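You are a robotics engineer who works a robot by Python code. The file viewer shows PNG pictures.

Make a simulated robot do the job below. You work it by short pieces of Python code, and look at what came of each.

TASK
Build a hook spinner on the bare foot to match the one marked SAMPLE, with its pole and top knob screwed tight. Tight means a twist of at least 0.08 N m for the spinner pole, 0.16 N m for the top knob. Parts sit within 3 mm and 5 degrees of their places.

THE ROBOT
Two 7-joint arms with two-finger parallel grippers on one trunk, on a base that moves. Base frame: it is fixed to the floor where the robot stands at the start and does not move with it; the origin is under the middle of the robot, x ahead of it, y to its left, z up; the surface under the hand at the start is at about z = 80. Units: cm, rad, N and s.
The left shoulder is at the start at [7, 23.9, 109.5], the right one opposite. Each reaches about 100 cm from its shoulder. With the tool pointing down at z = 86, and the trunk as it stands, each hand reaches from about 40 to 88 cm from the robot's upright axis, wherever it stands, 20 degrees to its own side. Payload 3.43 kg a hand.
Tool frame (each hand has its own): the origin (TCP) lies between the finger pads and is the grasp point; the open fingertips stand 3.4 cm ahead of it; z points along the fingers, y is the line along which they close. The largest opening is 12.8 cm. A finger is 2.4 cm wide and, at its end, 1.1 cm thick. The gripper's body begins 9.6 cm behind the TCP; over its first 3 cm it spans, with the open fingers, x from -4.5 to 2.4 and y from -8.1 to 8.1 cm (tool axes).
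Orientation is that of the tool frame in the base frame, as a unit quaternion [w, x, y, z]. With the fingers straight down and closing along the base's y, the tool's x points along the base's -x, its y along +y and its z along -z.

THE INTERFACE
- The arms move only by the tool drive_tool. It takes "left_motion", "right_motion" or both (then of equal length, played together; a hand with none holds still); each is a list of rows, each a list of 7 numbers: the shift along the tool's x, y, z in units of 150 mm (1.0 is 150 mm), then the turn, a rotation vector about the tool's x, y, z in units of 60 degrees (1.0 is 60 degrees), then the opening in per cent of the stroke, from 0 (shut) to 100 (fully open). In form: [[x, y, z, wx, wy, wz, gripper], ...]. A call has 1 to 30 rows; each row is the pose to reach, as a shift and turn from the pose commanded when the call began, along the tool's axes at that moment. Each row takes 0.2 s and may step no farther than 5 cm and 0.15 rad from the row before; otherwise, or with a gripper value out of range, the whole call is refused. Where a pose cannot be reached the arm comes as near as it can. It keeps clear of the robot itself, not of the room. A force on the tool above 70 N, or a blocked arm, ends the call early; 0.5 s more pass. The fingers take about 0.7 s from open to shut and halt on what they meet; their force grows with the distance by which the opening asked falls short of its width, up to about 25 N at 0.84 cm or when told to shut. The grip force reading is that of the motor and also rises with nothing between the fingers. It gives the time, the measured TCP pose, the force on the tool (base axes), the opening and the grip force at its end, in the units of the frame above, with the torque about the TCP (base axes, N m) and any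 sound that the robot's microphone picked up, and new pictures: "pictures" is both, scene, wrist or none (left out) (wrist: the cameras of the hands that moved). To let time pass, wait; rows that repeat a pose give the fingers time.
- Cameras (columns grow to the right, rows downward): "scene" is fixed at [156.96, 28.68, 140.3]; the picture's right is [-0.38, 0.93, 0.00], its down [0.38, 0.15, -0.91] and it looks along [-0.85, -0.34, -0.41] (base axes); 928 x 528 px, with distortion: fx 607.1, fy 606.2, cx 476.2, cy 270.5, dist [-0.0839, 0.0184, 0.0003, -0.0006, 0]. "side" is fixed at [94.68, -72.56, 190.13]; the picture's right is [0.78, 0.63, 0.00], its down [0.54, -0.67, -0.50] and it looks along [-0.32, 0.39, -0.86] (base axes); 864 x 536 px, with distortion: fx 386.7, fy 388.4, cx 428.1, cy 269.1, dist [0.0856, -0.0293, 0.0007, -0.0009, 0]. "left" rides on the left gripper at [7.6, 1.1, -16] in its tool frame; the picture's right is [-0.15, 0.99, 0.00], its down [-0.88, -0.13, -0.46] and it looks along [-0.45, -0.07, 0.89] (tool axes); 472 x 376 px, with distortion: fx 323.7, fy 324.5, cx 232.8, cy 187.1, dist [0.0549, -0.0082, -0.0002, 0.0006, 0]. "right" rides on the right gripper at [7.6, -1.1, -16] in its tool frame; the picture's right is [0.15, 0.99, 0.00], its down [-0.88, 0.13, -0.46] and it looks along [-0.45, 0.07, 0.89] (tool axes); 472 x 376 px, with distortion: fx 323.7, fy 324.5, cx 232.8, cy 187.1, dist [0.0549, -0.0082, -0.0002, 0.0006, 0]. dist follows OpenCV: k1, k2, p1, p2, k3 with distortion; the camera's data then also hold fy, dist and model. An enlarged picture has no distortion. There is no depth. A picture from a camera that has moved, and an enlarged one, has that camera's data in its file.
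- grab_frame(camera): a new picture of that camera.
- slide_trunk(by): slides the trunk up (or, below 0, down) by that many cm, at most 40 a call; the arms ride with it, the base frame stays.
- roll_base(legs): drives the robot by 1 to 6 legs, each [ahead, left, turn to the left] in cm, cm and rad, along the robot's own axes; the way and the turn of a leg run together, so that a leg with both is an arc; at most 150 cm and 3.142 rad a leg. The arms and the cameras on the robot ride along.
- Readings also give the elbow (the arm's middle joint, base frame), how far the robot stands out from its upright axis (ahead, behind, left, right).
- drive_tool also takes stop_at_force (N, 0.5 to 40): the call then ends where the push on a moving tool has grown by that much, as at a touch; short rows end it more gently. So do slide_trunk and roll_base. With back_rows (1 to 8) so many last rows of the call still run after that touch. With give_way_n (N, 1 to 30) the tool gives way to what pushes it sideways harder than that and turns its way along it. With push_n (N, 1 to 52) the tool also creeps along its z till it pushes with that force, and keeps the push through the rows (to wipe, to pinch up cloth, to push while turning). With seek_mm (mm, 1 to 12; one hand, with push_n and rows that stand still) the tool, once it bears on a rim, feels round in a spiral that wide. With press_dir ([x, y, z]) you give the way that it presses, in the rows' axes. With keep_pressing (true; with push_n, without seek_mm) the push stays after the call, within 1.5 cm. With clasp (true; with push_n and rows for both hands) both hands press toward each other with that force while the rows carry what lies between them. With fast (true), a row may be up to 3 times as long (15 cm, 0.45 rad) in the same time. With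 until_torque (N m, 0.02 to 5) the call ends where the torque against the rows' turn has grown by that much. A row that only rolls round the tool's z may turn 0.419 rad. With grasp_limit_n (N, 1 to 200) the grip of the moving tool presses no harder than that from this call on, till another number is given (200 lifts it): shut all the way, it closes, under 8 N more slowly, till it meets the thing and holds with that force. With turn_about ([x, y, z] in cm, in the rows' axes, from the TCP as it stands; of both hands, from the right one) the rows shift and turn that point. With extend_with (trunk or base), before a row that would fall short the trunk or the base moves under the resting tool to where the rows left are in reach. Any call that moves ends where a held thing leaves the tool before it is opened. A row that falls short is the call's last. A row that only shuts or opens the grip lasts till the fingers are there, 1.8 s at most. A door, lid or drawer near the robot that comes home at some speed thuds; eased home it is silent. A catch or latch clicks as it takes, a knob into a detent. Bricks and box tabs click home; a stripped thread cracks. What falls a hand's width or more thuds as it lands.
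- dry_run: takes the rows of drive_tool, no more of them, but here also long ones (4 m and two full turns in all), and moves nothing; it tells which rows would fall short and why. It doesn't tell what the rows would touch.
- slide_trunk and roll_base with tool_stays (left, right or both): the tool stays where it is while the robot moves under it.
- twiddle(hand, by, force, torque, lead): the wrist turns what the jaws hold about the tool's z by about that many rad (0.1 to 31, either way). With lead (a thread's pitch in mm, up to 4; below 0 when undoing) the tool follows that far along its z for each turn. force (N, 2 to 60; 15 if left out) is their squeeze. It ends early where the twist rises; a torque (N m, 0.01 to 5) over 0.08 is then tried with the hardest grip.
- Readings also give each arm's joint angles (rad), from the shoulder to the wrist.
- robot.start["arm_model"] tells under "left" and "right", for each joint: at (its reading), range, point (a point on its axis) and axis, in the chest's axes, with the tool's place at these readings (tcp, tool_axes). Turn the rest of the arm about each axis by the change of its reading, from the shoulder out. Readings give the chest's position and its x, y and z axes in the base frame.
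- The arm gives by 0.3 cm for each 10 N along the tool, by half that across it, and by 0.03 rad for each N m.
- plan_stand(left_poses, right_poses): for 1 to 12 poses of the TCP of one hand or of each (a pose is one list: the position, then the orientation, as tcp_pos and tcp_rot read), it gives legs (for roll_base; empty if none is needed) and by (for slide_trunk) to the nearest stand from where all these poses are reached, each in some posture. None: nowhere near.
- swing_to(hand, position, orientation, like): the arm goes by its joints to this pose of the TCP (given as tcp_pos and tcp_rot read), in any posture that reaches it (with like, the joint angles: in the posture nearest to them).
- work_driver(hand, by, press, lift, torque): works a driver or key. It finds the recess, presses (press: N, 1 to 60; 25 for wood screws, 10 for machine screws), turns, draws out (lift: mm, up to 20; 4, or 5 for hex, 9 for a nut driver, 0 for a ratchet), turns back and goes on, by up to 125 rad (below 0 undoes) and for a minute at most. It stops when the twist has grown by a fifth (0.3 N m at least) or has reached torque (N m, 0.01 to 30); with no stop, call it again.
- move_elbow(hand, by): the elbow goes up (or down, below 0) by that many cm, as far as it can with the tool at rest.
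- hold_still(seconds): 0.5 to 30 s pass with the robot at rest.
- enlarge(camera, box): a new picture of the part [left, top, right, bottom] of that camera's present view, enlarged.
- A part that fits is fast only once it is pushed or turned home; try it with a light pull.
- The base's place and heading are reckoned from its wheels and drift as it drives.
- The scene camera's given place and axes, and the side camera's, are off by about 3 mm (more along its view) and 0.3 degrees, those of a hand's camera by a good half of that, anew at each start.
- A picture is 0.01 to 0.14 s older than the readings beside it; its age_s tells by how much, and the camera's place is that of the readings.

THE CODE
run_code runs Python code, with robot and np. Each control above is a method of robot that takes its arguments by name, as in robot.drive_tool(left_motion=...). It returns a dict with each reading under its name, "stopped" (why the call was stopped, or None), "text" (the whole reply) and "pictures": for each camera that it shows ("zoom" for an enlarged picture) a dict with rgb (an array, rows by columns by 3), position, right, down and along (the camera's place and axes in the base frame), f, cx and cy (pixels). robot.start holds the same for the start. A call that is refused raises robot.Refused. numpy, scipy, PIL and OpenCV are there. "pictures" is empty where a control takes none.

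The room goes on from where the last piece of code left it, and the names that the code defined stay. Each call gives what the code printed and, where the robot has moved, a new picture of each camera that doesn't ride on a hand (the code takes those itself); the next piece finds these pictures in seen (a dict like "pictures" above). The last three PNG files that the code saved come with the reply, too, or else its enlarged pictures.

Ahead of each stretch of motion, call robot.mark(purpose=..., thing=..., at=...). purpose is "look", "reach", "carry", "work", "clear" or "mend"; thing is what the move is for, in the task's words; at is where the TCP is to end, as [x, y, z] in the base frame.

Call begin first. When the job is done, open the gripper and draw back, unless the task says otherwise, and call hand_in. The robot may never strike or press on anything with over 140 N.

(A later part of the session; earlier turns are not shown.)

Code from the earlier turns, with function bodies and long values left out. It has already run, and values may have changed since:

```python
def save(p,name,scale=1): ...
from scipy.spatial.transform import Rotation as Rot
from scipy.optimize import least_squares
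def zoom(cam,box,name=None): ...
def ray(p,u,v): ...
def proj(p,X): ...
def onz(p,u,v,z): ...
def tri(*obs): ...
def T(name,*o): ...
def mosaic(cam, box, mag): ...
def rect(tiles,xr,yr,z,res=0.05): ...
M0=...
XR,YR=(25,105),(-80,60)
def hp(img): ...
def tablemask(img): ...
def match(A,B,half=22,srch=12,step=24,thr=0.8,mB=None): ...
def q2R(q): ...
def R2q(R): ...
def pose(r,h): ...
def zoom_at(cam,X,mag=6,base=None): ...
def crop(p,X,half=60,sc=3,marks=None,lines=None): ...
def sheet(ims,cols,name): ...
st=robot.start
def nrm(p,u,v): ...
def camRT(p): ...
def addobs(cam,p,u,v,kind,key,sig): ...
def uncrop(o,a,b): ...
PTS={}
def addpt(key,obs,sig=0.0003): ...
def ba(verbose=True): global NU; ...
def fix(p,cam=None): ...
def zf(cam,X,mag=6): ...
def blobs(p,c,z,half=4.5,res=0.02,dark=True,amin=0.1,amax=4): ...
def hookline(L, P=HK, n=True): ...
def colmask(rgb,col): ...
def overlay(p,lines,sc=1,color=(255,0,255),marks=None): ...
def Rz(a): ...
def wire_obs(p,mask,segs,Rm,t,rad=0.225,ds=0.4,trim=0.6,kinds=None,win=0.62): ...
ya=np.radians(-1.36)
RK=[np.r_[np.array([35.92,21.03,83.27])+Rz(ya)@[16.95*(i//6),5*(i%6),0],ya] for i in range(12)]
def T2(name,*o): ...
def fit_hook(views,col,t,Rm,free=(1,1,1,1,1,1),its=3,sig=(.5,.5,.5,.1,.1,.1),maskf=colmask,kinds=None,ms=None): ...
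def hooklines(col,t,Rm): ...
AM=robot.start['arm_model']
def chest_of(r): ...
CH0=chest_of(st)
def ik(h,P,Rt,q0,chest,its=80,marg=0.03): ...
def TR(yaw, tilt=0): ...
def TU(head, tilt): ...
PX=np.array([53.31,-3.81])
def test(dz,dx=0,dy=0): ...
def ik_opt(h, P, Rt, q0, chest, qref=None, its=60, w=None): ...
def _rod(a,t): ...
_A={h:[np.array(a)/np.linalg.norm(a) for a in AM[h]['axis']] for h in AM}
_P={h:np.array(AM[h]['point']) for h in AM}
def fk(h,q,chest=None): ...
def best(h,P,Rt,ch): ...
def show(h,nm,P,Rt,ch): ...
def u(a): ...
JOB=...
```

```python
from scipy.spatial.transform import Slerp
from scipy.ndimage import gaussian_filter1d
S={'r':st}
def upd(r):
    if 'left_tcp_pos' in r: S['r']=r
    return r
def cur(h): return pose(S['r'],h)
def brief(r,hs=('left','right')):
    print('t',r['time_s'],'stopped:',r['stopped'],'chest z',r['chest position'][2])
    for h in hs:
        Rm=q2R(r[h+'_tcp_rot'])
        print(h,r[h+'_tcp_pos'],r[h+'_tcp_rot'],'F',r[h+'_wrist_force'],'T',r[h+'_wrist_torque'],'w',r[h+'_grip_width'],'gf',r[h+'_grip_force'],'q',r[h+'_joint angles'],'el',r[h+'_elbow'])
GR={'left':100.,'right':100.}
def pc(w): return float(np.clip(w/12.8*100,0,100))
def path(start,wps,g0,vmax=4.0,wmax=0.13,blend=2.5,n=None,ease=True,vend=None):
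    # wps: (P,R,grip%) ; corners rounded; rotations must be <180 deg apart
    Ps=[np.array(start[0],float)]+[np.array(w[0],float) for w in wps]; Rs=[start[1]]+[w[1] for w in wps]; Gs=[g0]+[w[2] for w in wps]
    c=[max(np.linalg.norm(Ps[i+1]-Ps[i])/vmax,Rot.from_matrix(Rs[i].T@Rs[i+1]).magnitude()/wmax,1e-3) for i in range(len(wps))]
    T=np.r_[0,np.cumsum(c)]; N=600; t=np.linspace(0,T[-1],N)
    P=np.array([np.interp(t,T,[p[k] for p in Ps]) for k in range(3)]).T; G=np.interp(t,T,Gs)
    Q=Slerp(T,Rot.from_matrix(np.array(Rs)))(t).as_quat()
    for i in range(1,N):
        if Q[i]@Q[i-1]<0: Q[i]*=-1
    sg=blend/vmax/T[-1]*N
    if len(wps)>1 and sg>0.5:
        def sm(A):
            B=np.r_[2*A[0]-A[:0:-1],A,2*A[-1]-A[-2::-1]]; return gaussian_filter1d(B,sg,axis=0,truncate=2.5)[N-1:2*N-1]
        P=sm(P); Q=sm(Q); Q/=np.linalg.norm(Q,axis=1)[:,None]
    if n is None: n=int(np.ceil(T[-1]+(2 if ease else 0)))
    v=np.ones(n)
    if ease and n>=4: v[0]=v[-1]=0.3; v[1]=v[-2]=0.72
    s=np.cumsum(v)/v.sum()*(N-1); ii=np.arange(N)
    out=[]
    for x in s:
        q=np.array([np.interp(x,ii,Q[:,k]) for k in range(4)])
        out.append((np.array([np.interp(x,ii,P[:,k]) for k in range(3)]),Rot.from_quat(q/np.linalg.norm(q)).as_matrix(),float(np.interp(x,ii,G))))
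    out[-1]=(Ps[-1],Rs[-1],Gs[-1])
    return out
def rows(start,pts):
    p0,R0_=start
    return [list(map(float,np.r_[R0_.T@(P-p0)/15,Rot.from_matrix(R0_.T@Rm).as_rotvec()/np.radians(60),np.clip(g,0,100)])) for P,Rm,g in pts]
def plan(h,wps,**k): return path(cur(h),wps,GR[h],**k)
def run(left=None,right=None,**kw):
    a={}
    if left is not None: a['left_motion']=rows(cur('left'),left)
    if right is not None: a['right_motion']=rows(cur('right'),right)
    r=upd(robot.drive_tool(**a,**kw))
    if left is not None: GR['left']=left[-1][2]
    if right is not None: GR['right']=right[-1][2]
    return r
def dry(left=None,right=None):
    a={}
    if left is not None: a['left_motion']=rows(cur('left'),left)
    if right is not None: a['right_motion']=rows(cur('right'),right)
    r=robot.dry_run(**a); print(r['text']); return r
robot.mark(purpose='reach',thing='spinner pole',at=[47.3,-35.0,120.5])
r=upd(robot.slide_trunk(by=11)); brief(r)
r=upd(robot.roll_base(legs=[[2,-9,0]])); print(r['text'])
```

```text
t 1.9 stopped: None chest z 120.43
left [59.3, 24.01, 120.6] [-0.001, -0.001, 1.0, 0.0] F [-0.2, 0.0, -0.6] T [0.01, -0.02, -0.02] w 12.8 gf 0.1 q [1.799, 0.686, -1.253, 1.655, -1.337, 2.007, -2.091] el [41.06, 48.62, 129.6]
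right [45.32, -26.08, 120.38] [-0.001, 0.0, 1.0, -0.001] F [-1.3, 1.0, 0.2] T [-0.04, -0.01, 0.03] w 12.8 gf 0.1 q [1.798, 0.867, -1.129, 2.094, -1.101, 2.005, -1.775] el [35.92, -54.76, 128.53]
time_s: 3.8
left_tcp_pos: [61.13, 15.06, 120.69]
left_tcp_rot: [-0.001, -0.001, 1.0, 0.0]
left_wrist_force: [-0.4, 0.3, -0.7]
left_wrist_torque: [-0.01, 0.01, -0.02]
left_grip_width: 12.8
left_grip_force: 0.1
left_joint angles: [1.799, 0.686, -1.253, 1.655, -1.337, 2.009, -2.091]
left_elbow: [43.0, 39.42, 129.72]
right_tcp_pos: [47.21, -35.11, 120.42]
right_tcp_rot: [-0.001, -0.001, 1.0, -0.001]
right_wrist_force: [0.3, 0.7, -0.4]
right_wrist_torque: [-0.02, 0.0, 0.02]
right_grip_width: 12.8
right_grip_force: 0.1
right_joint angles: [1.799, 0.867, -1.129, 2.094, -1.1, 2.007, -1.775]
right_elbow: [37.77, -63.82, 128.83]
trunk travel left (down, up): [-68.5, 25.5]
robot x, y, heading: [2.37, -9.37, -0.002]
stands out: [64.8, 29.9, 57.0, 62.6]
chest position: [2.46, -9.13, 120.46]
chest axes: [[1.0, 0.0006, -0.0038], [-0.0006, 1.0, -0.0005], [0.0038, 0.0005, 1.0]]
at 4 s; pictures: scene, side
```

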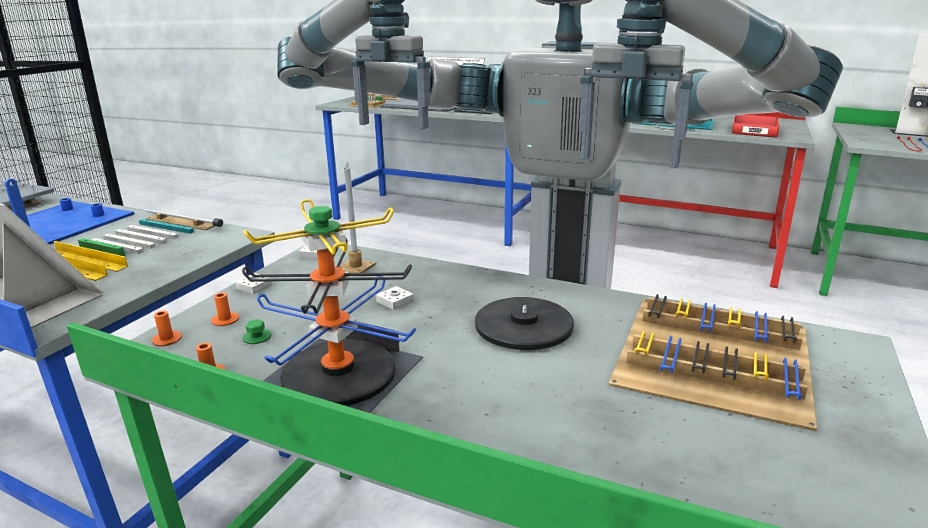

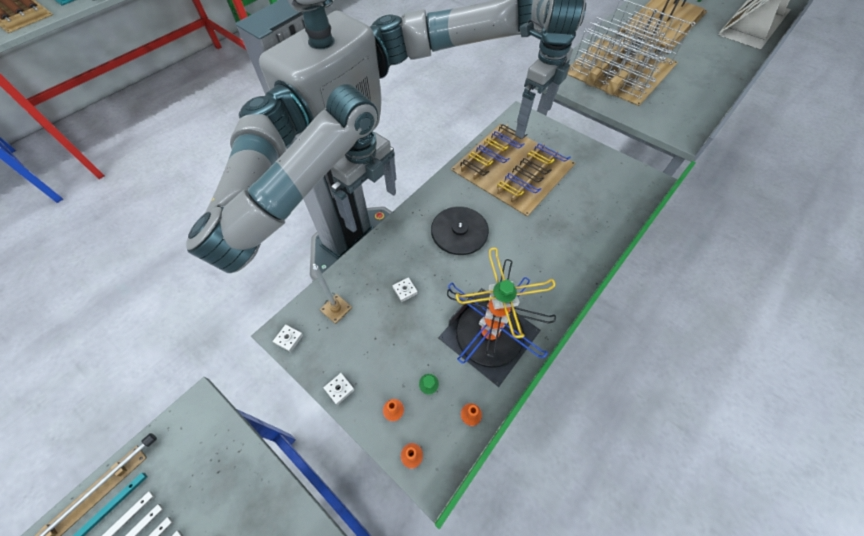

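```python
ZT=80.03; RES=0.08
REF=rect([fix(p) for p in M0['side']],XR,YR,ZT,RES)
def handtiles(h,mag=2.5,box=(0,0,472,280)):
    ts=mosaic(h,list(box),mag)
    for p in ts: p['cam']=h
    return ts
def stain_obs(tiles,ref=None,thr=0.85):
    img=rect([fix(p) for p in tiles],XR,YR,ZT,RES); m=match(REF if ref is None else ref,img,thr=thr)
    if len(m)==0: return None,None,img
    A=np.c_[25+m[:,0]*RES,-80+m[:,1]*RES]; B=np.c_[25+m[:,2]*RES,-80+m[:,3]*RES]
    return A,B,img
def sim2(A,B):
    # B ~ A + t + s*(A-c) + th*perp(A-c)
    c=A.mean(0); D=A-c
    def f(x): return ((B-A)-x[:2]-x[2]*D-x[3]*np.c_[-D[:,1],D[:,0]]).ravel()
    s=least_squares(f,np.zeros(4),loss='soft_l1',f_scale=0.03); return c,s.x,np.median(abs(s.fun))
V1={}
for h in ('left','right'):
    ts=handtiles(h); A,B,img=stain_obs(ts); V1[h]=(ts,A,B); print(h,len(A),sim2(A,B))
r1=S['r']; ims=[];FT1=[]
for cam in ['scene','side']:
    for h in ['right','left']:
        p0,Rm=pose(r1,h)
        for s in (-1,1):
            X=p0+Rm@[0,s*6.4,3.4]; z=zf(cam,X)
            box=np.array([p0+Rm@[a,s*b,c] for a,b,c in [(1.176,6.465,0),(1.176,6.465,3.4),(-1.176,6.465,3.4),(-1.176,6.465,0)]])
            im,o=crop(z,X,half=60,sc=3,lines=[box]); ims.append(im); FT1.append((cam,h,s,z,o))
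sheet(ims,4,'a.png')
```

```text
left 34 (array([82.273, 17.555]), array([-0.042, -0.081,  0.001,  0.   ]), np.float64(0.008342543640616864))
right 39 (array([ 52.904, -31.307]), array([0.165, 0.119, 0.001, 0.002]), np.float64(0.009928806613739318))
at 4 s; pictures: a.png
```

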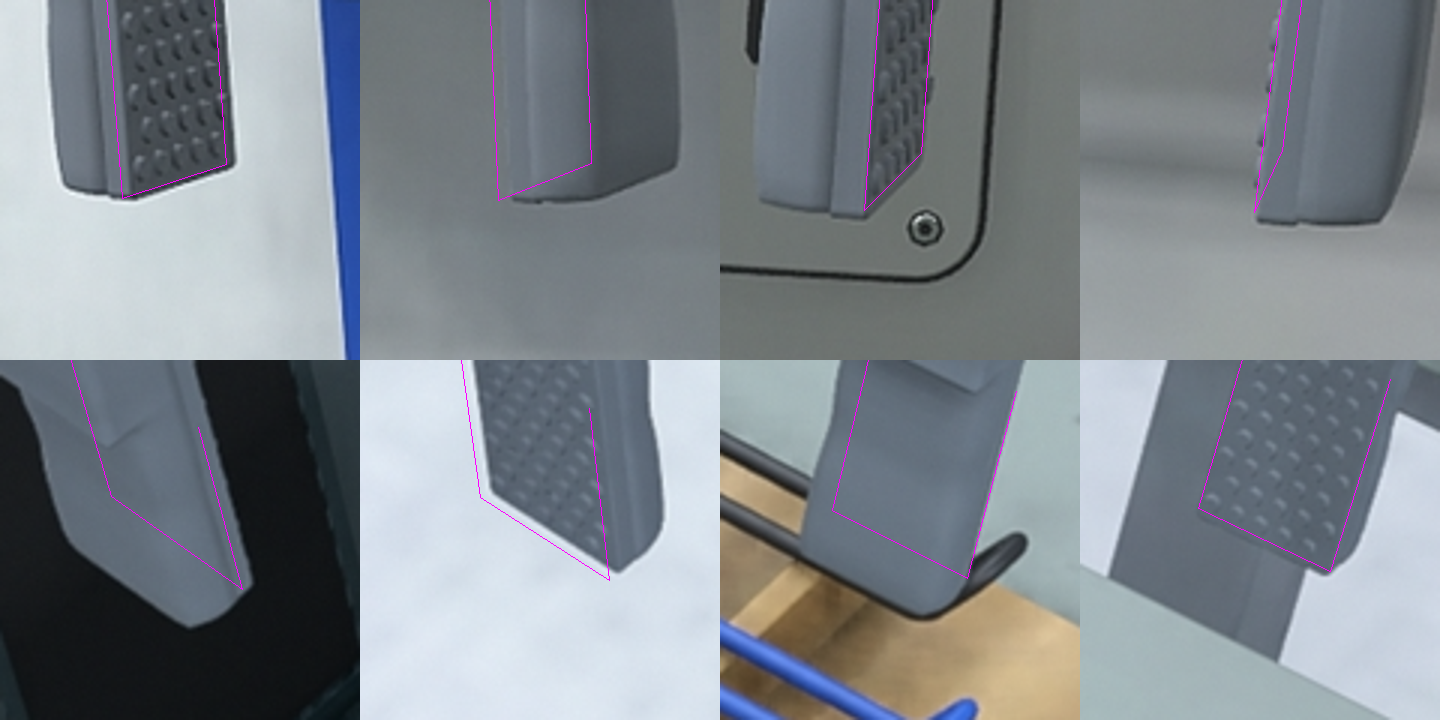

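```python
CMD={'left':(np.array([61.2,15.05,120.62]),TR(0)),'right':(np.array([47.2,-35.05,120.42]),TR(0))}
def cur(h): return CMD[h]
def meas(h): return pose(S['r'],h)
LOG=[]
def run(left=None,right=None,**kw):
    a={}
    if left is not None: a['left_motion']=rows(cur('left'),left)
    if right is not None: a['right_motion']=rows(cur('right'),right)
    r=upd(robot.drive_tool(**a,**kw))
    for h,m in (('left',left),('right',right)):
        if m is None: continue
        GR[h]=m[-1][2]
        if r['stopped'] or 'push_n' in kw or 'give_way_n' in kw: CMD[h]=meas(h)
        else:
            CMD[h]=(m[-1][0].copy(),m[-1][1].copy()); P,Rm=meas(h)
            d=P-CMD[h][0]; a_=Rot.from_matrix(Rm@CMD[h][1].T).as_rotvec(); LOG.append((h,CMD[h],d,a_))
            print(h,'meas-cmd',d.round(2),np.degrees(a_).round(2))
    return r
G=np.array([41.2,-51.43,101.5])
pp=plan('right',[(G+[0,0,12.5],TR(0),pc(4.0)),(G,TR(0),pc(3.4))],vmax=3.2,blend=2.0)
print(len(pp)); dry(right=pp)
robot.mark(purpose='reach',thing='spinner pole',at=G.tolist())
r=run(right=pp); brief(r,['right'])
ims=[]
P,Rm=meas('right')
for cam in ('scene','side'):
    z=zf(cam,G); ims.append(overlay(z,[np.array([P+Rm@[0,0,-6],P+Rm@[0,0,21]])]))
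sheet(ims,2,'a.png')
z=zf('right',G+[0,0,-5],2); overlay(z,[np.array([P+Rm@[0,0,-6],P+Rm@[0,0,21]])],2).save('b.png')
```

```text
12
every row is in reach
right meas-cmd [-0.18 -0.2   0.11] [ 0.11  0.23 -0.11]
t 7.5 stopped: None chest z 120.37
right [41.02, -51.63, 101.61] [-0.002, 0.001, 1.0, 0.001] F [0.0, 0.5, -0.4] T [-0.02, 0.02, 0.01] w 3.41 gf 0.1 q [1.674, 1.456, -1.513, 2.332, -1.449, 1.677, -2.257] el [17.08, -75.15, 121.56]
at 7 s; pictures: scene, side, a.png, b.png
```

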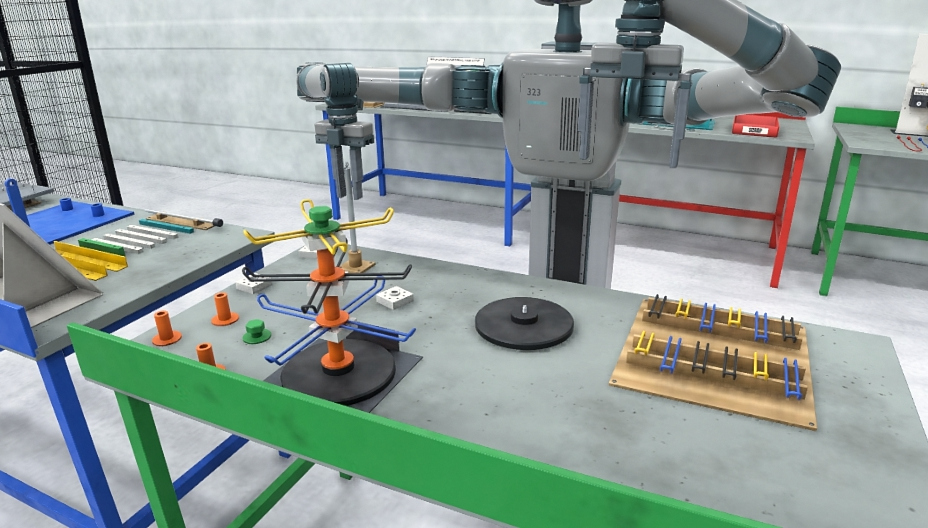

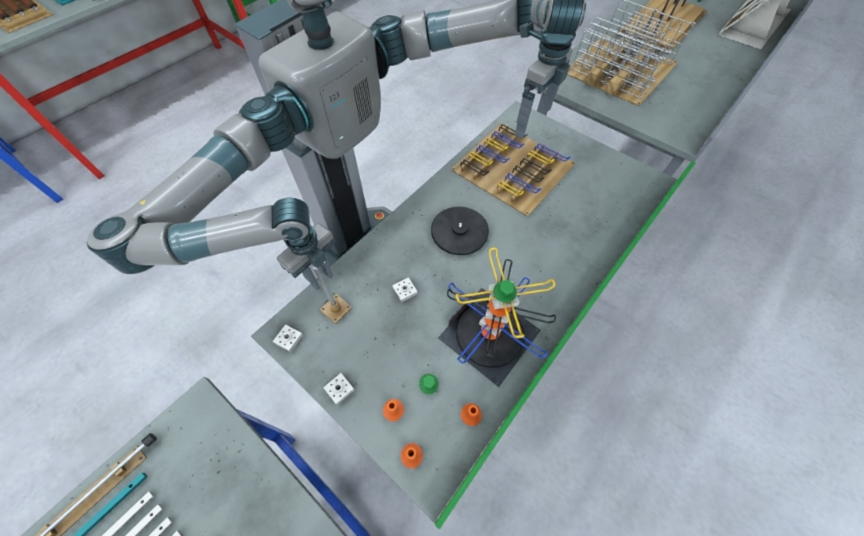

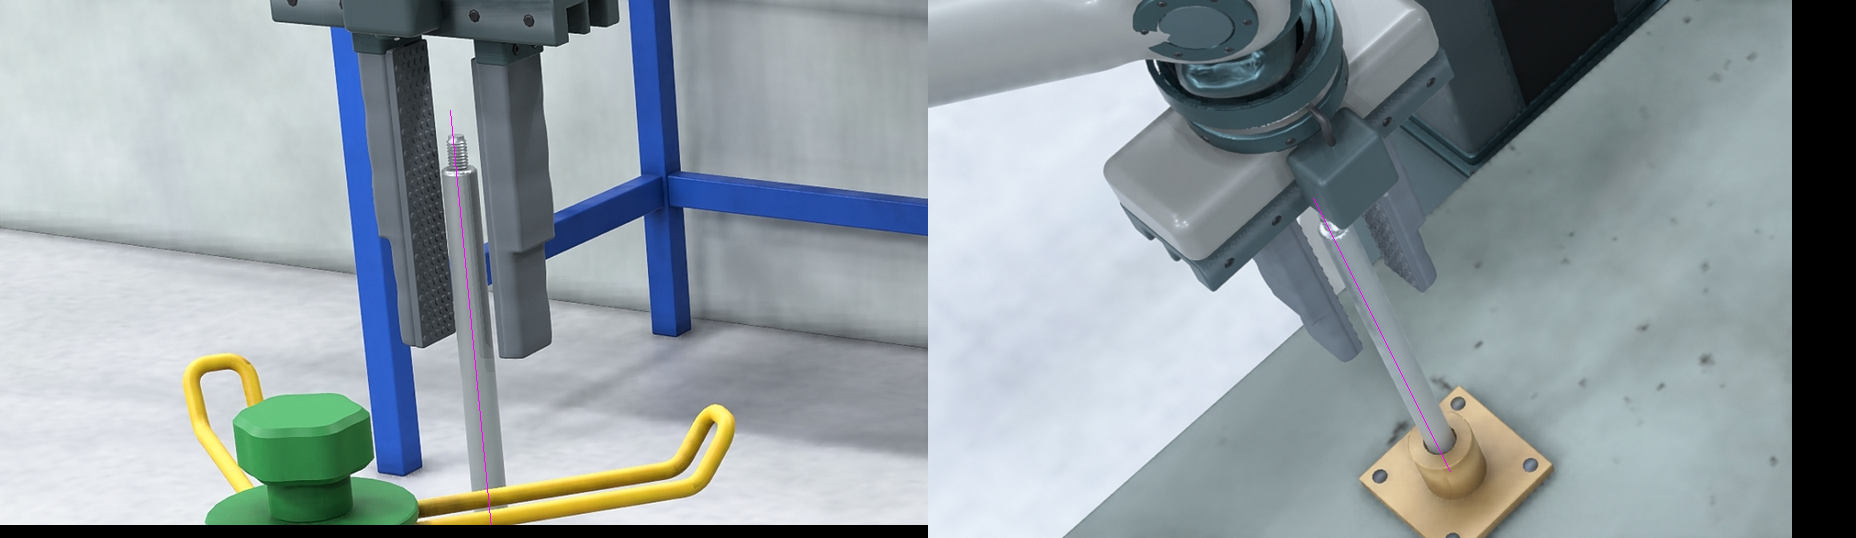

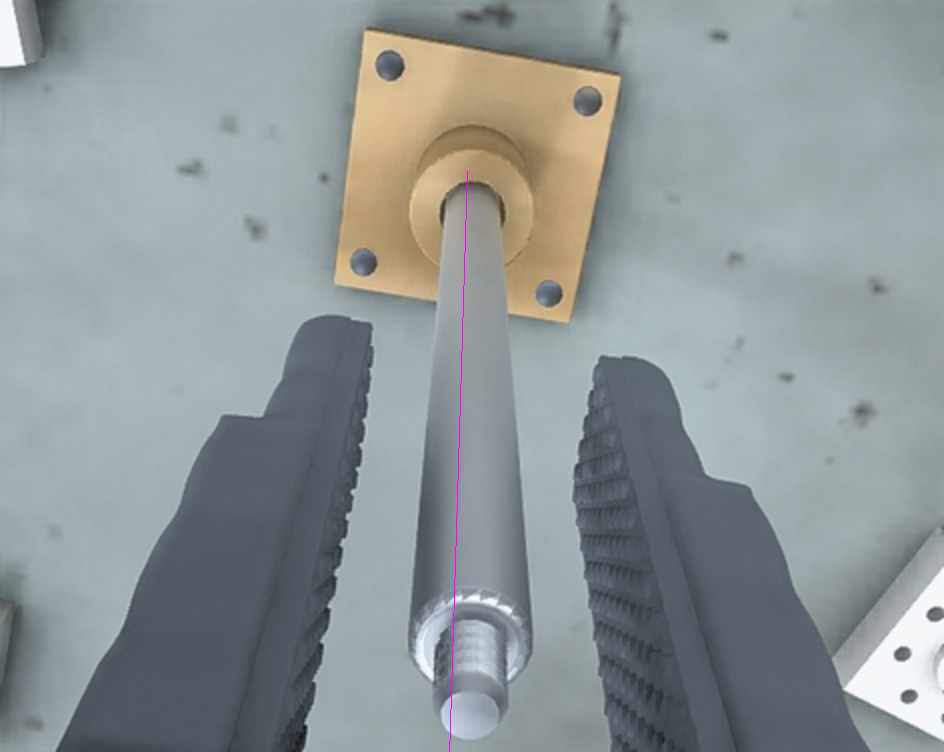

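```python
P,Rm=meas('right')
X=onz(z,470/2,716/2,106.6); print('tip by hand cam',X,'in tool',Rm.T@(X-P))
X=onz(z,472/2,210/2,84.47); print('holder',X,'in tool',Rm.T@(X-P))
def locate(h,mag=2.0,box=(0,0,472,280),show=False):
    ts=handtiles(h,mag,box); A,B,img=stain_obs(ts)
    if A is None or len(A)<4: print('few stains'); return None
    p=fix(ts[0]); Rc,Tc=camRT(p); uv=proj(p,np.c_[B,np.full(len(B),ZT)]); A3=np.c_[A,np.full(len(A),ZT)]
    P,Rm=meas(h)
    def f(x):
        dR=Rot.from_rotvec(x[3:]).as_matrix(); R2=dR@Rc; q=dict(p,position=P+x[:3]+dR@(Tc-P),right=R2[:,0],down=R2[:,1],along=R2[:,2])
        return np.r_[((proj(q,A3)-uv)/p['f']/0.0006).ravel(),x/np.r_[[0.12]*3,[0.002]*3]]
    s=least_squares(f,np.zeros(6),loss='soft_l1',x_scale=[1,1,1,.02,.02,.02]); x=s.x
    print(h,'n',len(A),'true-reading',x[:3],np.degrees(x[3:]),'rms',np.sqrt((s.fun[:-6]**2).mean()).round(2),'true',P+x[:3])
    return P+x[:3],Rot.from_rotvec(x[3:]).as_matrix()@Rm
L=locate('right')
```

```text
tip by hand cam [ 41.246 -51.416 106.6  ] in tool [-0.206  0.224 -4.99 ]
holder [ 41.106 -51.426  84.47 ] in tool [-0.154  0.17  17.14 ]
right n 21 true-reading [ 0.038  0.024 -0.029] [-0.063  0.12  -0.051] rms 0.79 true [ 41.058 -51.606 101.581]
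at 7 s; pictures: 146_zoom.png, 147_zoom.png, 148_zoom.png
```

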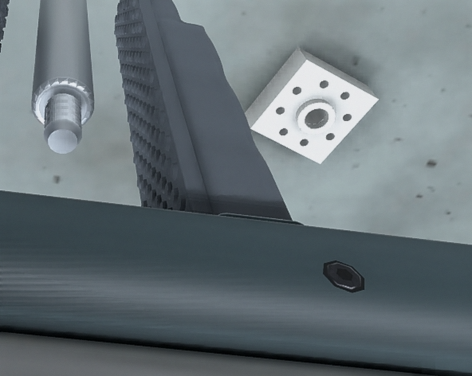

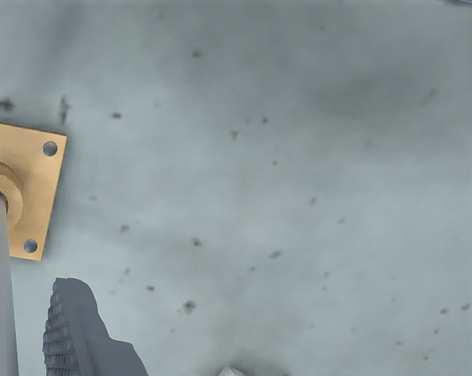

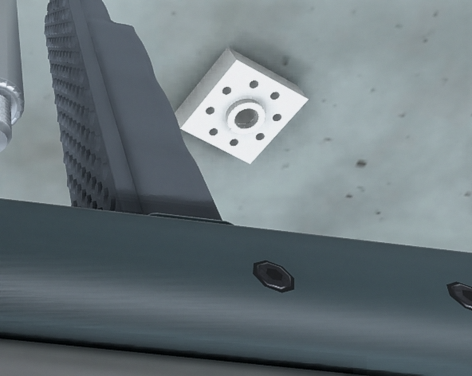

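```python
P0,Rm=cur('right'); P1=P0+[0.16,0.19,0]
robot.mark(purpose='reach',thing='spinner pole',at=G.tolist())
r=run(right=[(P1,Rm,pc(2.6)),(P1,Rm,0)]); brief(r,['right'])
```

```text
right meas-cmd [-0.14 -0.23  0.03] [-0.23  0.57 -0.11]
t 8.3 stopped: None chest z 120.37
right [41.22, -51.47, 101.53] [-0.005, 0.001, 1.0, -0.002] F [-1.7, -1.5, 0.2] T [-0.23, 0.18, -0.01] w 1.35 gf 24.6 q [1.674, 1.445, -1.513, 2.332, -1.45, 1.684, -2.248] el [17.7, -75.43, 121.52]
at 8 s; pictures: scene, side
```

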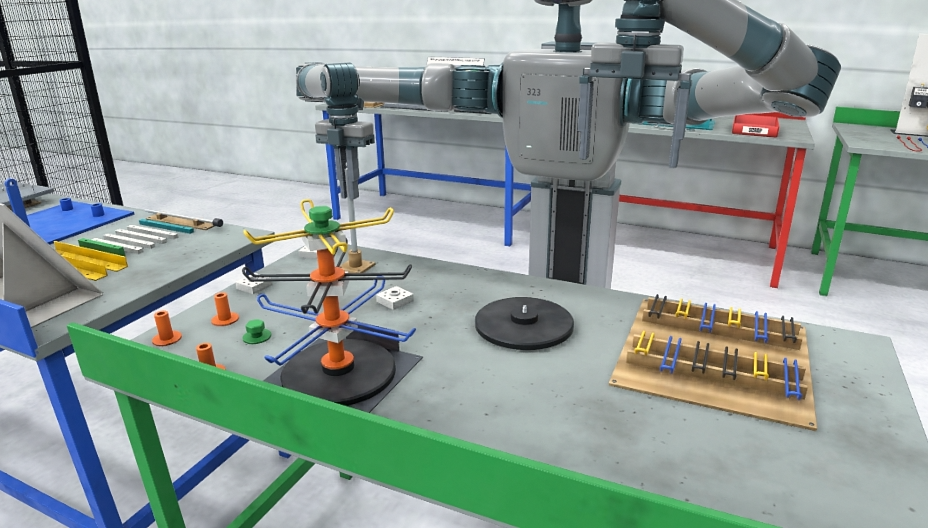

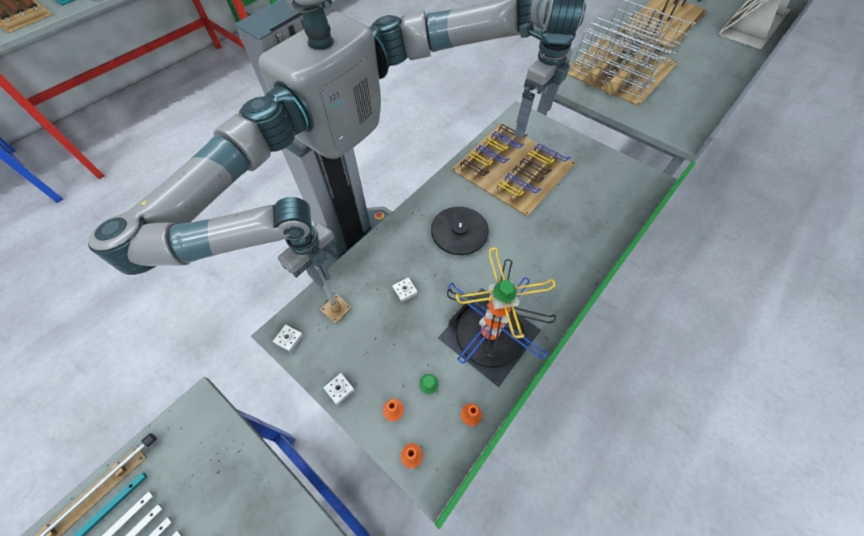

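```python
P0,Rm=cur('right')
H=np.r_[PX+[0.1,0.1],106.2]
pp=plan('right',[(P0+[0,0,7.5],Rm,0),(H+[0,0,2.6],Rm,0),(H,Rm,0)],vmax=3.2,blend=1.2)
print(len(pp),[p[0].round(1).tolist() for p in pp[:6]]); dry(right=pp)
robot.mark(purpose='carry',thing='spinner pole',at=H.tolist())
r=run(right=pp); brief(r,['right'])
P,Rm=meas('right'); ims=[]; PV={}
for cam in ('scene','side','right'):
    z=zf(cam,np.r_[PX,85]); PV[cam]=z
    im,o=crop(z,np.r_[PX,85],half=100 if cam!='right' else 150,sc=3 if cam!='right' else 2,lines=[np.array([P+Rm@[0,0,10],P+Rm@[0,0,21]])],marks=[PTS['stud']]); ims.append(im); PV[cam+'o']=o
sheet(ims,3,'a.png')
```

```text
21 [[41.4, -51.2, 102.4], [41.4, -51.2, 104.7], [41.4, -51.2, 107.7], [41.8, -49.4, 109.0], [42.6, -46.4, 109.0], [43.3, -43.4, 109.0]]
every row is in reach
right meas-cmd [-0.05 -0.03  0.04] [0.11 0.11 0.11]
t 13.7 stopped: None chest z 120.6
right [53.36, -3.74, 106.24] [-0.001, -0.001, 1.0, 0.001] F [0.2, -0.3, -2.3] T [-0.02, 0.02, 0.02] w 1.35 gf 24.4 q [1.777, 0.183, -1.557, 1.787, -1.365, 1.574, -1.536] el [50.87, -37.75, 129.47]
at 14 s; pictures: scene, side, a.png
```

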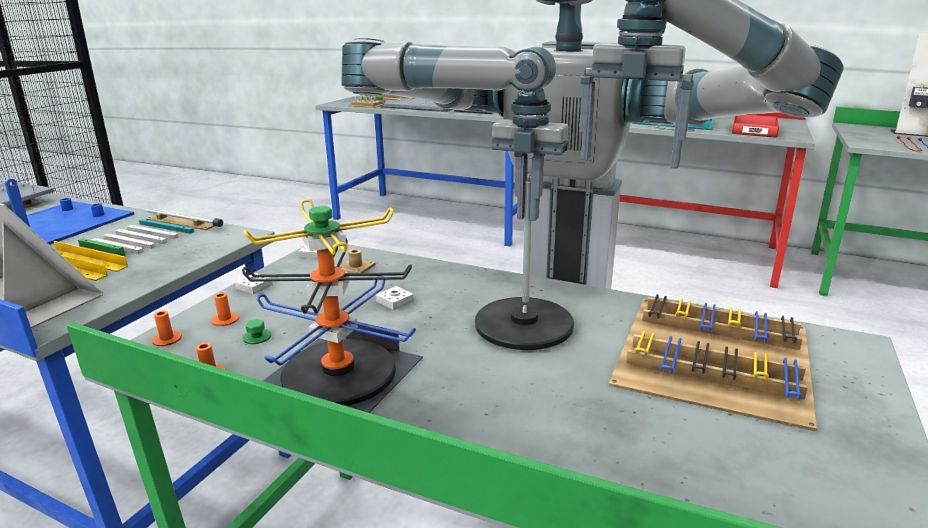

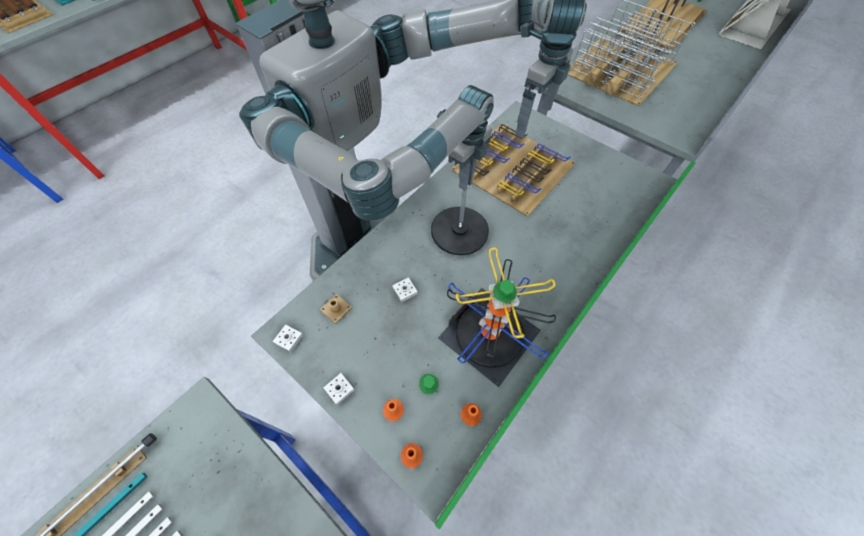

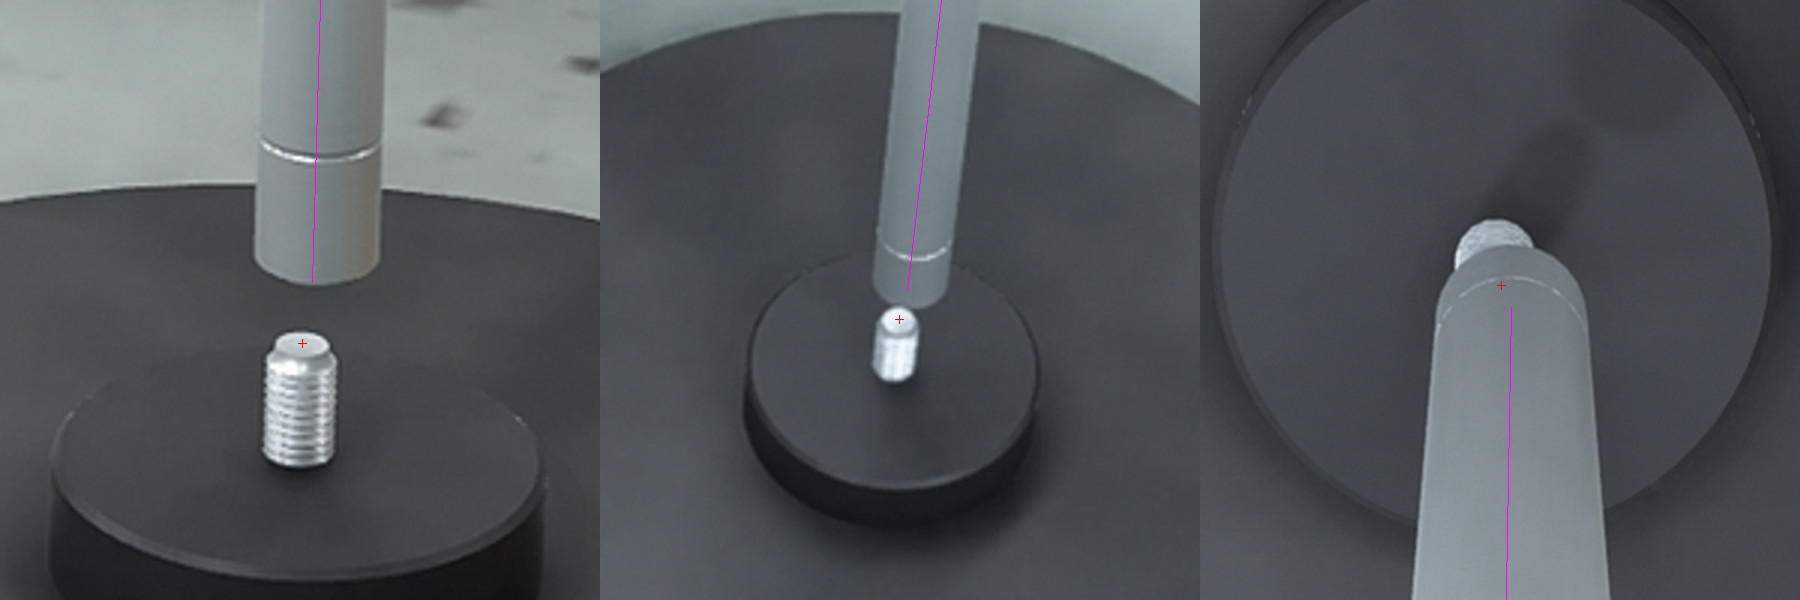

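```python
def tric(V,**k): return tri(*[(V[c],*uncrop(V[c+'o'],*ab)) for c,ab in k.items()])
B,res=tric(PV,scene=(318,257),side=(311,278)); print('pole bottom',B,res)
Sd,res=tric(PV,scene=(302.5,345),side=(299,320)); print('stud top',Sd,res)
Sb,res=tric(PV,scene=(298.5,452),side=(294,366)); print('stud base',Sb,res)
print('diff',B-Sd, 'TCP',meas('right')[0])
print('hand cam bottom',onz(PV['right'],*uncrop(PV['righto'],311,318),B[2]),'stud base',onz(PV['right'],*uncrop(PV['righto'],294,256),83.0))
FOOT0=rect(zf('side',np.r_[PX,81.2]),(43,63.6),(-14,6.5),81.2,0.04)
```

```text
pole bottom [53.34  -3.639 85.589] [0. 0.]
stud top [53.286 -3.806 84.425] [0. 0.]
stud base [53.302 -3.826 83.056] [0.02 0.02]
diff [0.054 0.166 1.164] TCP [ 53.36  -3.74 106.24]
hand cam bottom [53.34  -3.697 85.589] stud base [53.302 -3.874 83.   ]
at 14 s; pictures: 158_zoom.png
```

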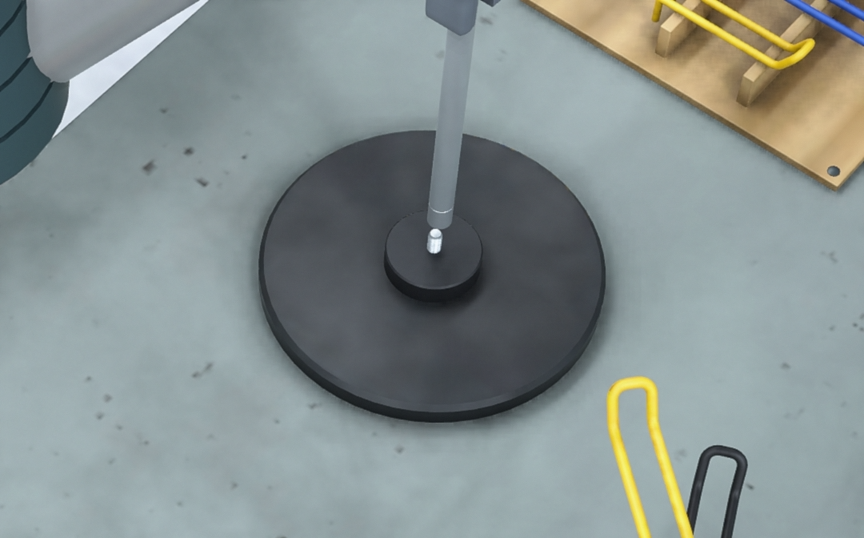

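```python
P0,Rm=cur('right'); P1=P0+[-0.05,-0.17,0]
pp=[(P1+[0,0,-d],Rm,0) for d in (0.4,0.8,1.05,1.25,1.4,1.55,1.7,1.85)]
robot.mark(purpose='carry',thing='spinner pole',at=(P1+[0,0,-1.5]).tolist())
r=run(right=pp,stop_at_force=4); print(r['text'])
ims=[]
for cam in ('scene','side'):
    z=zf(cam,np.r_[PX,85]); PV[cam]=z
    im,o=crop(z,np.r_[PX,85],half=100,sc=3,marks=[PTS['stud']]); ims.append(im); PV[cam+'o']=o
sheet(ims,2,'a.png')
```

```text
right meas-cmd [-0.13 -0.17  0.09] [0.23 0.   0.11]
time_s: 15.7
left_tcp_pos: [61.13, 15.12, 120.59]
left_tcp_rot: [-0.001, -0.001, 1.0, 0.0]
left_wrist_force: [-0.2, 0.0, -1.1]
left_wrist_torque: [0.02, 0.0, -0.02]
left_grip_width: 12.8
left_grip_force: 0.1
left_joint angles: [1.799, 0.688, -1.253, 1.658, -1.335, 2.007, -2.089]
left_elbow: [43.01, 39.52, 129.69]
right_tcp_pos: [53.23, -4.05, 104.44]
right_tcp_rot: [0.0, -0.001, 1.0, 0.002]
right_wrist_force: [0.6, 0.3, -3.0]
right_wrist_torque: [0.09, -0.08, 0.0]
right_grip_width: 1.35
right_grip_force: 25.3
right_joint angles: [1.751, 0.192, -1.574, 1.81, -1.398, 1.553, -1.524]
right_elbow: [50.83, -37.88, 127.98]
right joints allow a turn about the tool's z of: [5.236, -1.396]
trunk travel left (down, up): [-68.5, 25.5]
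robot x, y, heading: [2.37, -9.38, -0.002]
stands out: [64.8, 29.9, 57.1, 34.2]
chest position: [2.55, -9.08, 120.6]
chest axes: [[1.0, 0.0005, -0.0048], [-0.0005, 1.0, -0.0011], [0.0048, 0.0011, 1.0]]
at 16 s; pictures: scene, side, a.png
```

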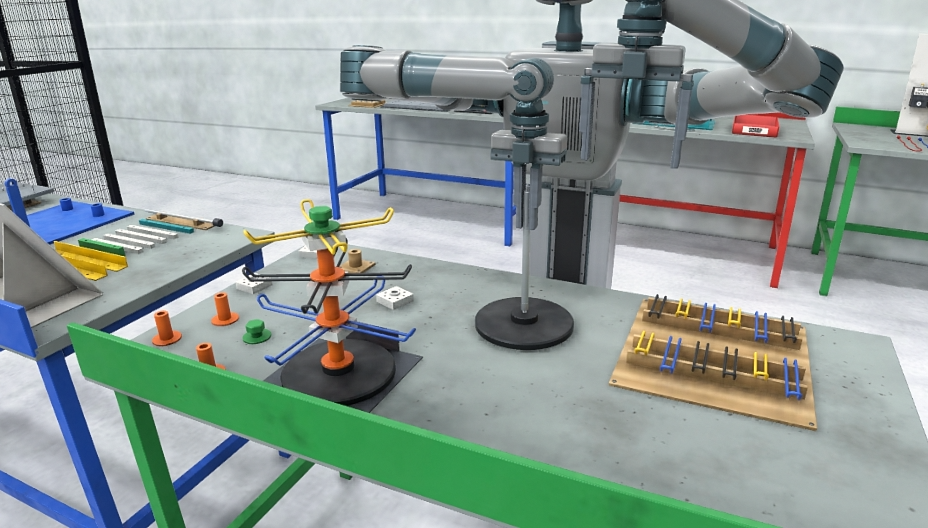

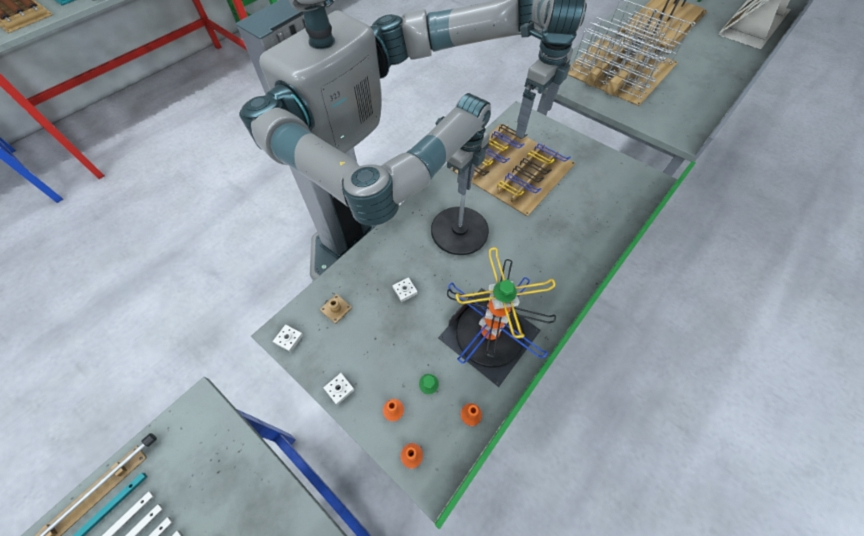

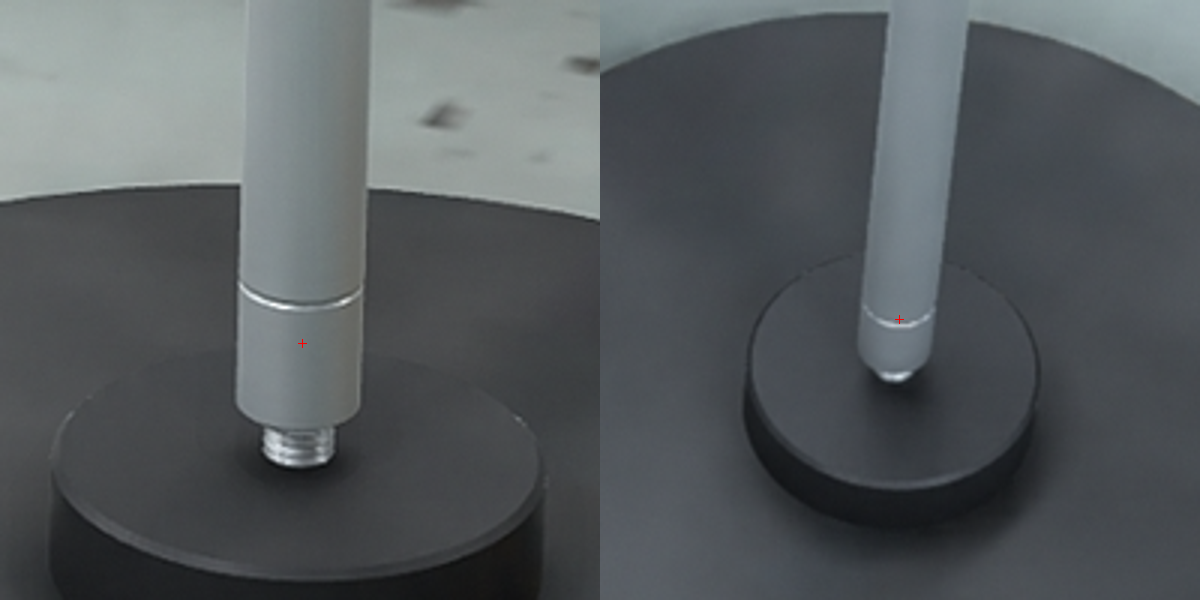

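```python
P0,Rm=cur('right'); P1=P0+[0.05,0.15,0]
pp=[(P1+[0,0,-d],Rm,0) for d in (0.1,0.2,0.3,0.4,0.5,0.6,0.7)]
robot.mark(purpose='carry',thing='spinner pole',at=(P1+[0,0,-0.3]).tolist())
r=run(right=pp,stop_at_force=4); brief(r,['right'])
def look(X,name='a.png',cams=('scene','side'),half=100,sc=3,marks=None,lines=None,mag=6):
    ims=[];V={}
    for cam in cams:
        z=zf(cam,X,mag); V[cam]=z
        k=1 if cam in('scene','side') else 1.5
        im,o=crop(z,X,half=int(half*k),sc=int(round(sc/k)),marks=marks,lines=lines); ims.append(im); V[cam+'o']=o
    sheet(ims,len(cams),name); return V
PV=look(np.r_[PX,85],marks=[PTS['stud']])
```

```text
t 16.6 stopped: stopped in row 2 (right hand): the force on the tool changed by as much as was asked; the commanded pose now lies on the row's line, as far along as the tool got chest z 120.6
right [53.3, -3.93, 104.34] [-0.002, -0.001, 1.0, 0.0] F [0.3, 1.7, -2.1] T [0.01, 0.05, -0.02] w 1.35 gf 25.3 q [1.749, 0.187, -1.576, 1.803, -1.396, 1.557, -1.527] el [50.74, -38.16, 127.84]
at 17 s; pictures: scene, side, a.png
```

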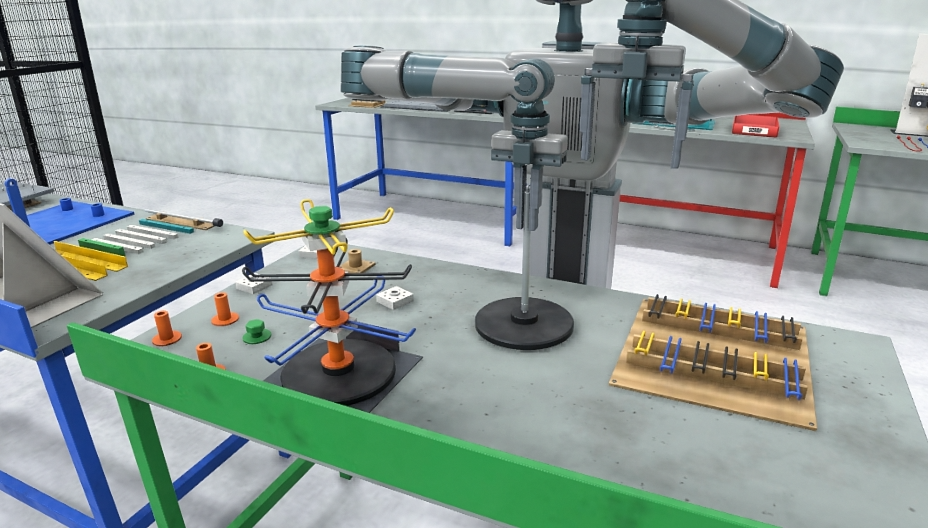

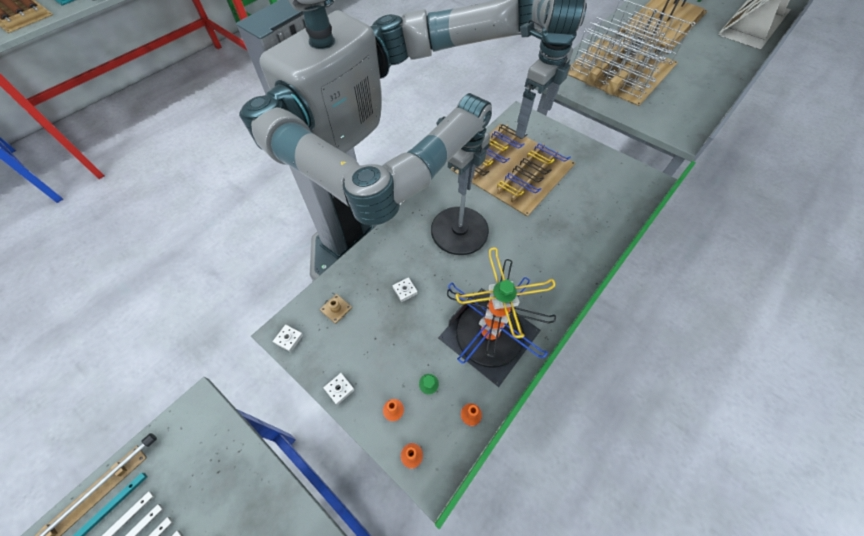

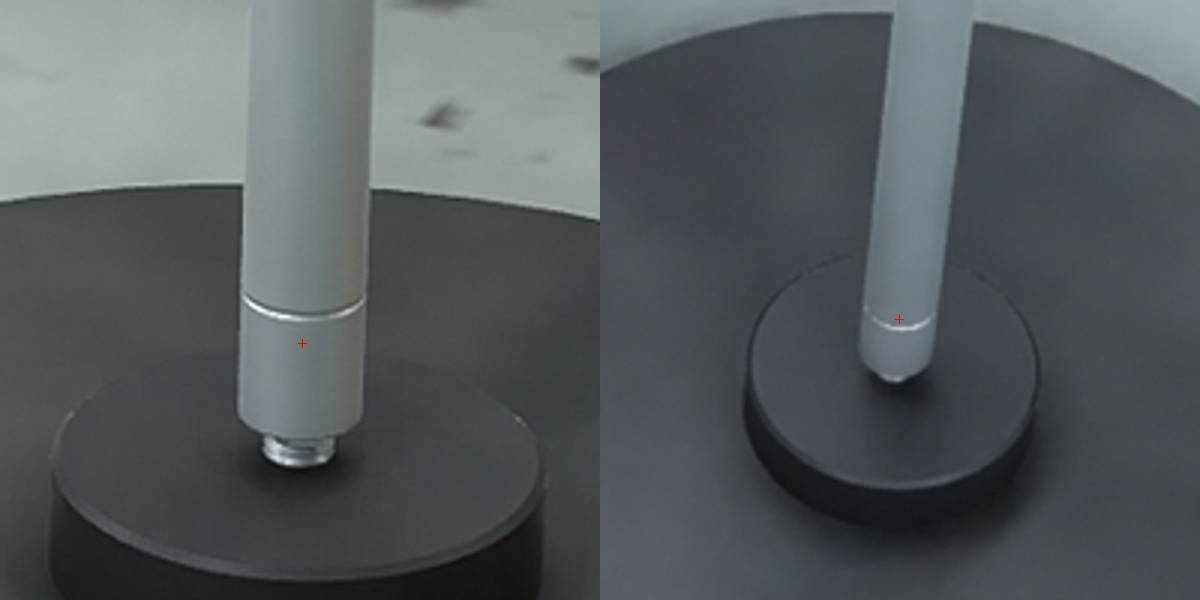

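```python
def hook_in_tool(alpha,d=4.2,up=1.0):
    # pose of the hook frame in the tool frame
    Rt=TR(0,-alpha); P=np.array([d,0,0])-Rt@[0,0,3.4-up]
    return Rt.T@(-P),Rt.T
def tool_for(t,Rh,hit):
    Rt=Rh@hit[1].T; return t-Rt@hit[0],Rt
HIT=hook_in_tool(15)
Pg,Rg=tool_for(RK[7][:3],Rz(ya),HIT); print(Pg,Rg)
Ph=Pg+[0,0,9]
pp=plan('left',[(Ph,Rg,pc(3.6))],vmax=3.5); print(len(pp)); dry(left=pp)
robot.mark(purpose='reach',thing='blue hook',at=Ph.tolist())
r=run(left=pp); brief(r,['left'])
robot.mark(purpose='work',thing='spinner pole',at=[53.3,-3.85,103.7])
r=upd(robot.twiddle(hand='right',by=31,force=20,torque=0.13,lead=1.25)); print(r['text'])
PV=look(np.r_[PX,85],marks=[PTS['stud']])
```

```text
[57.804 25.512 85.588] [[-0.966  0.024 -0.259]
 [ 0.023  1.     0.006]
 [ 0.259  0.    -0.966]]
11
every row is in reach
left meas-cmd [-0.17 -0.15 -0.01] [-0.13  0.06  0.34]
t 20.1 stopped: None chest z 120.1
left [57.63, 25.36, 94.58] [-0.131, 0.009, 0.991, 0.0] F [0.7, -0.5, -0.4] T [0.05, -0.04, 0.02] w 3.62 gf 0.0 q [1.628, 0.92, -1.719, 1.723, -1.37, 1.648, -2.363] el [37.43, 46.91, 121.08]
time_s: 80.9
left_tcp_pos: [57.65, 25.32, 94.58]
left_tcp_rot: [-0.131, 0.009, 0.991, 0.0]
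left_wrist_force: [0.3, 0.4, 0.1]
left_mean force: [0.04, 0.08, -0.14]
left_wrist_torque: [0.02, 0.0, -0.01]
left_grip_width: 3.62
left_grip_force: 0.0
left_joint angles: [1.627, 0.916, -1.719, 1.719, -1.372, 1.646, -2.363]
left_elbow: [37.49, 46.95, 121.3]
right_tcp_pos: [53.49, -3.84, 103.97]
right_tcp_rot: [-0.002, -0.64, 0.768, 0.002]
right_wrist_force: [0.3, -0.3, 0.0]
right_mean force: [-0.31, -0.08, 0.01]
right_wrist_torque: [0.01, 0.01, -0.04]
right_grip_width: 2.26
right_grip_force: 0.0
right_joint angles: [2.292, -0.014, -2.257, 1.794, -0.817, 0.904, 3.019]
right_elbow: [42.72, -30.0, 146.71]
trunk travel left (down, up): [-68.2, 25.8]
robot x, y, heading: [2.37, -9.38, -0.002]
stands out: [68.1, 29.9, 64.0, 30.9]
chest position: [2.43, -8.87, 120.17]
chest axes: [[1.0, 0.0005, -0.0041], [-0.0005, 1.0, -0.0017], [0.0041, 0.0017, 1.0]]
fingers rolled: 20.595
strokes: 7
at 81 s; pictures: scene, side, a.png
```

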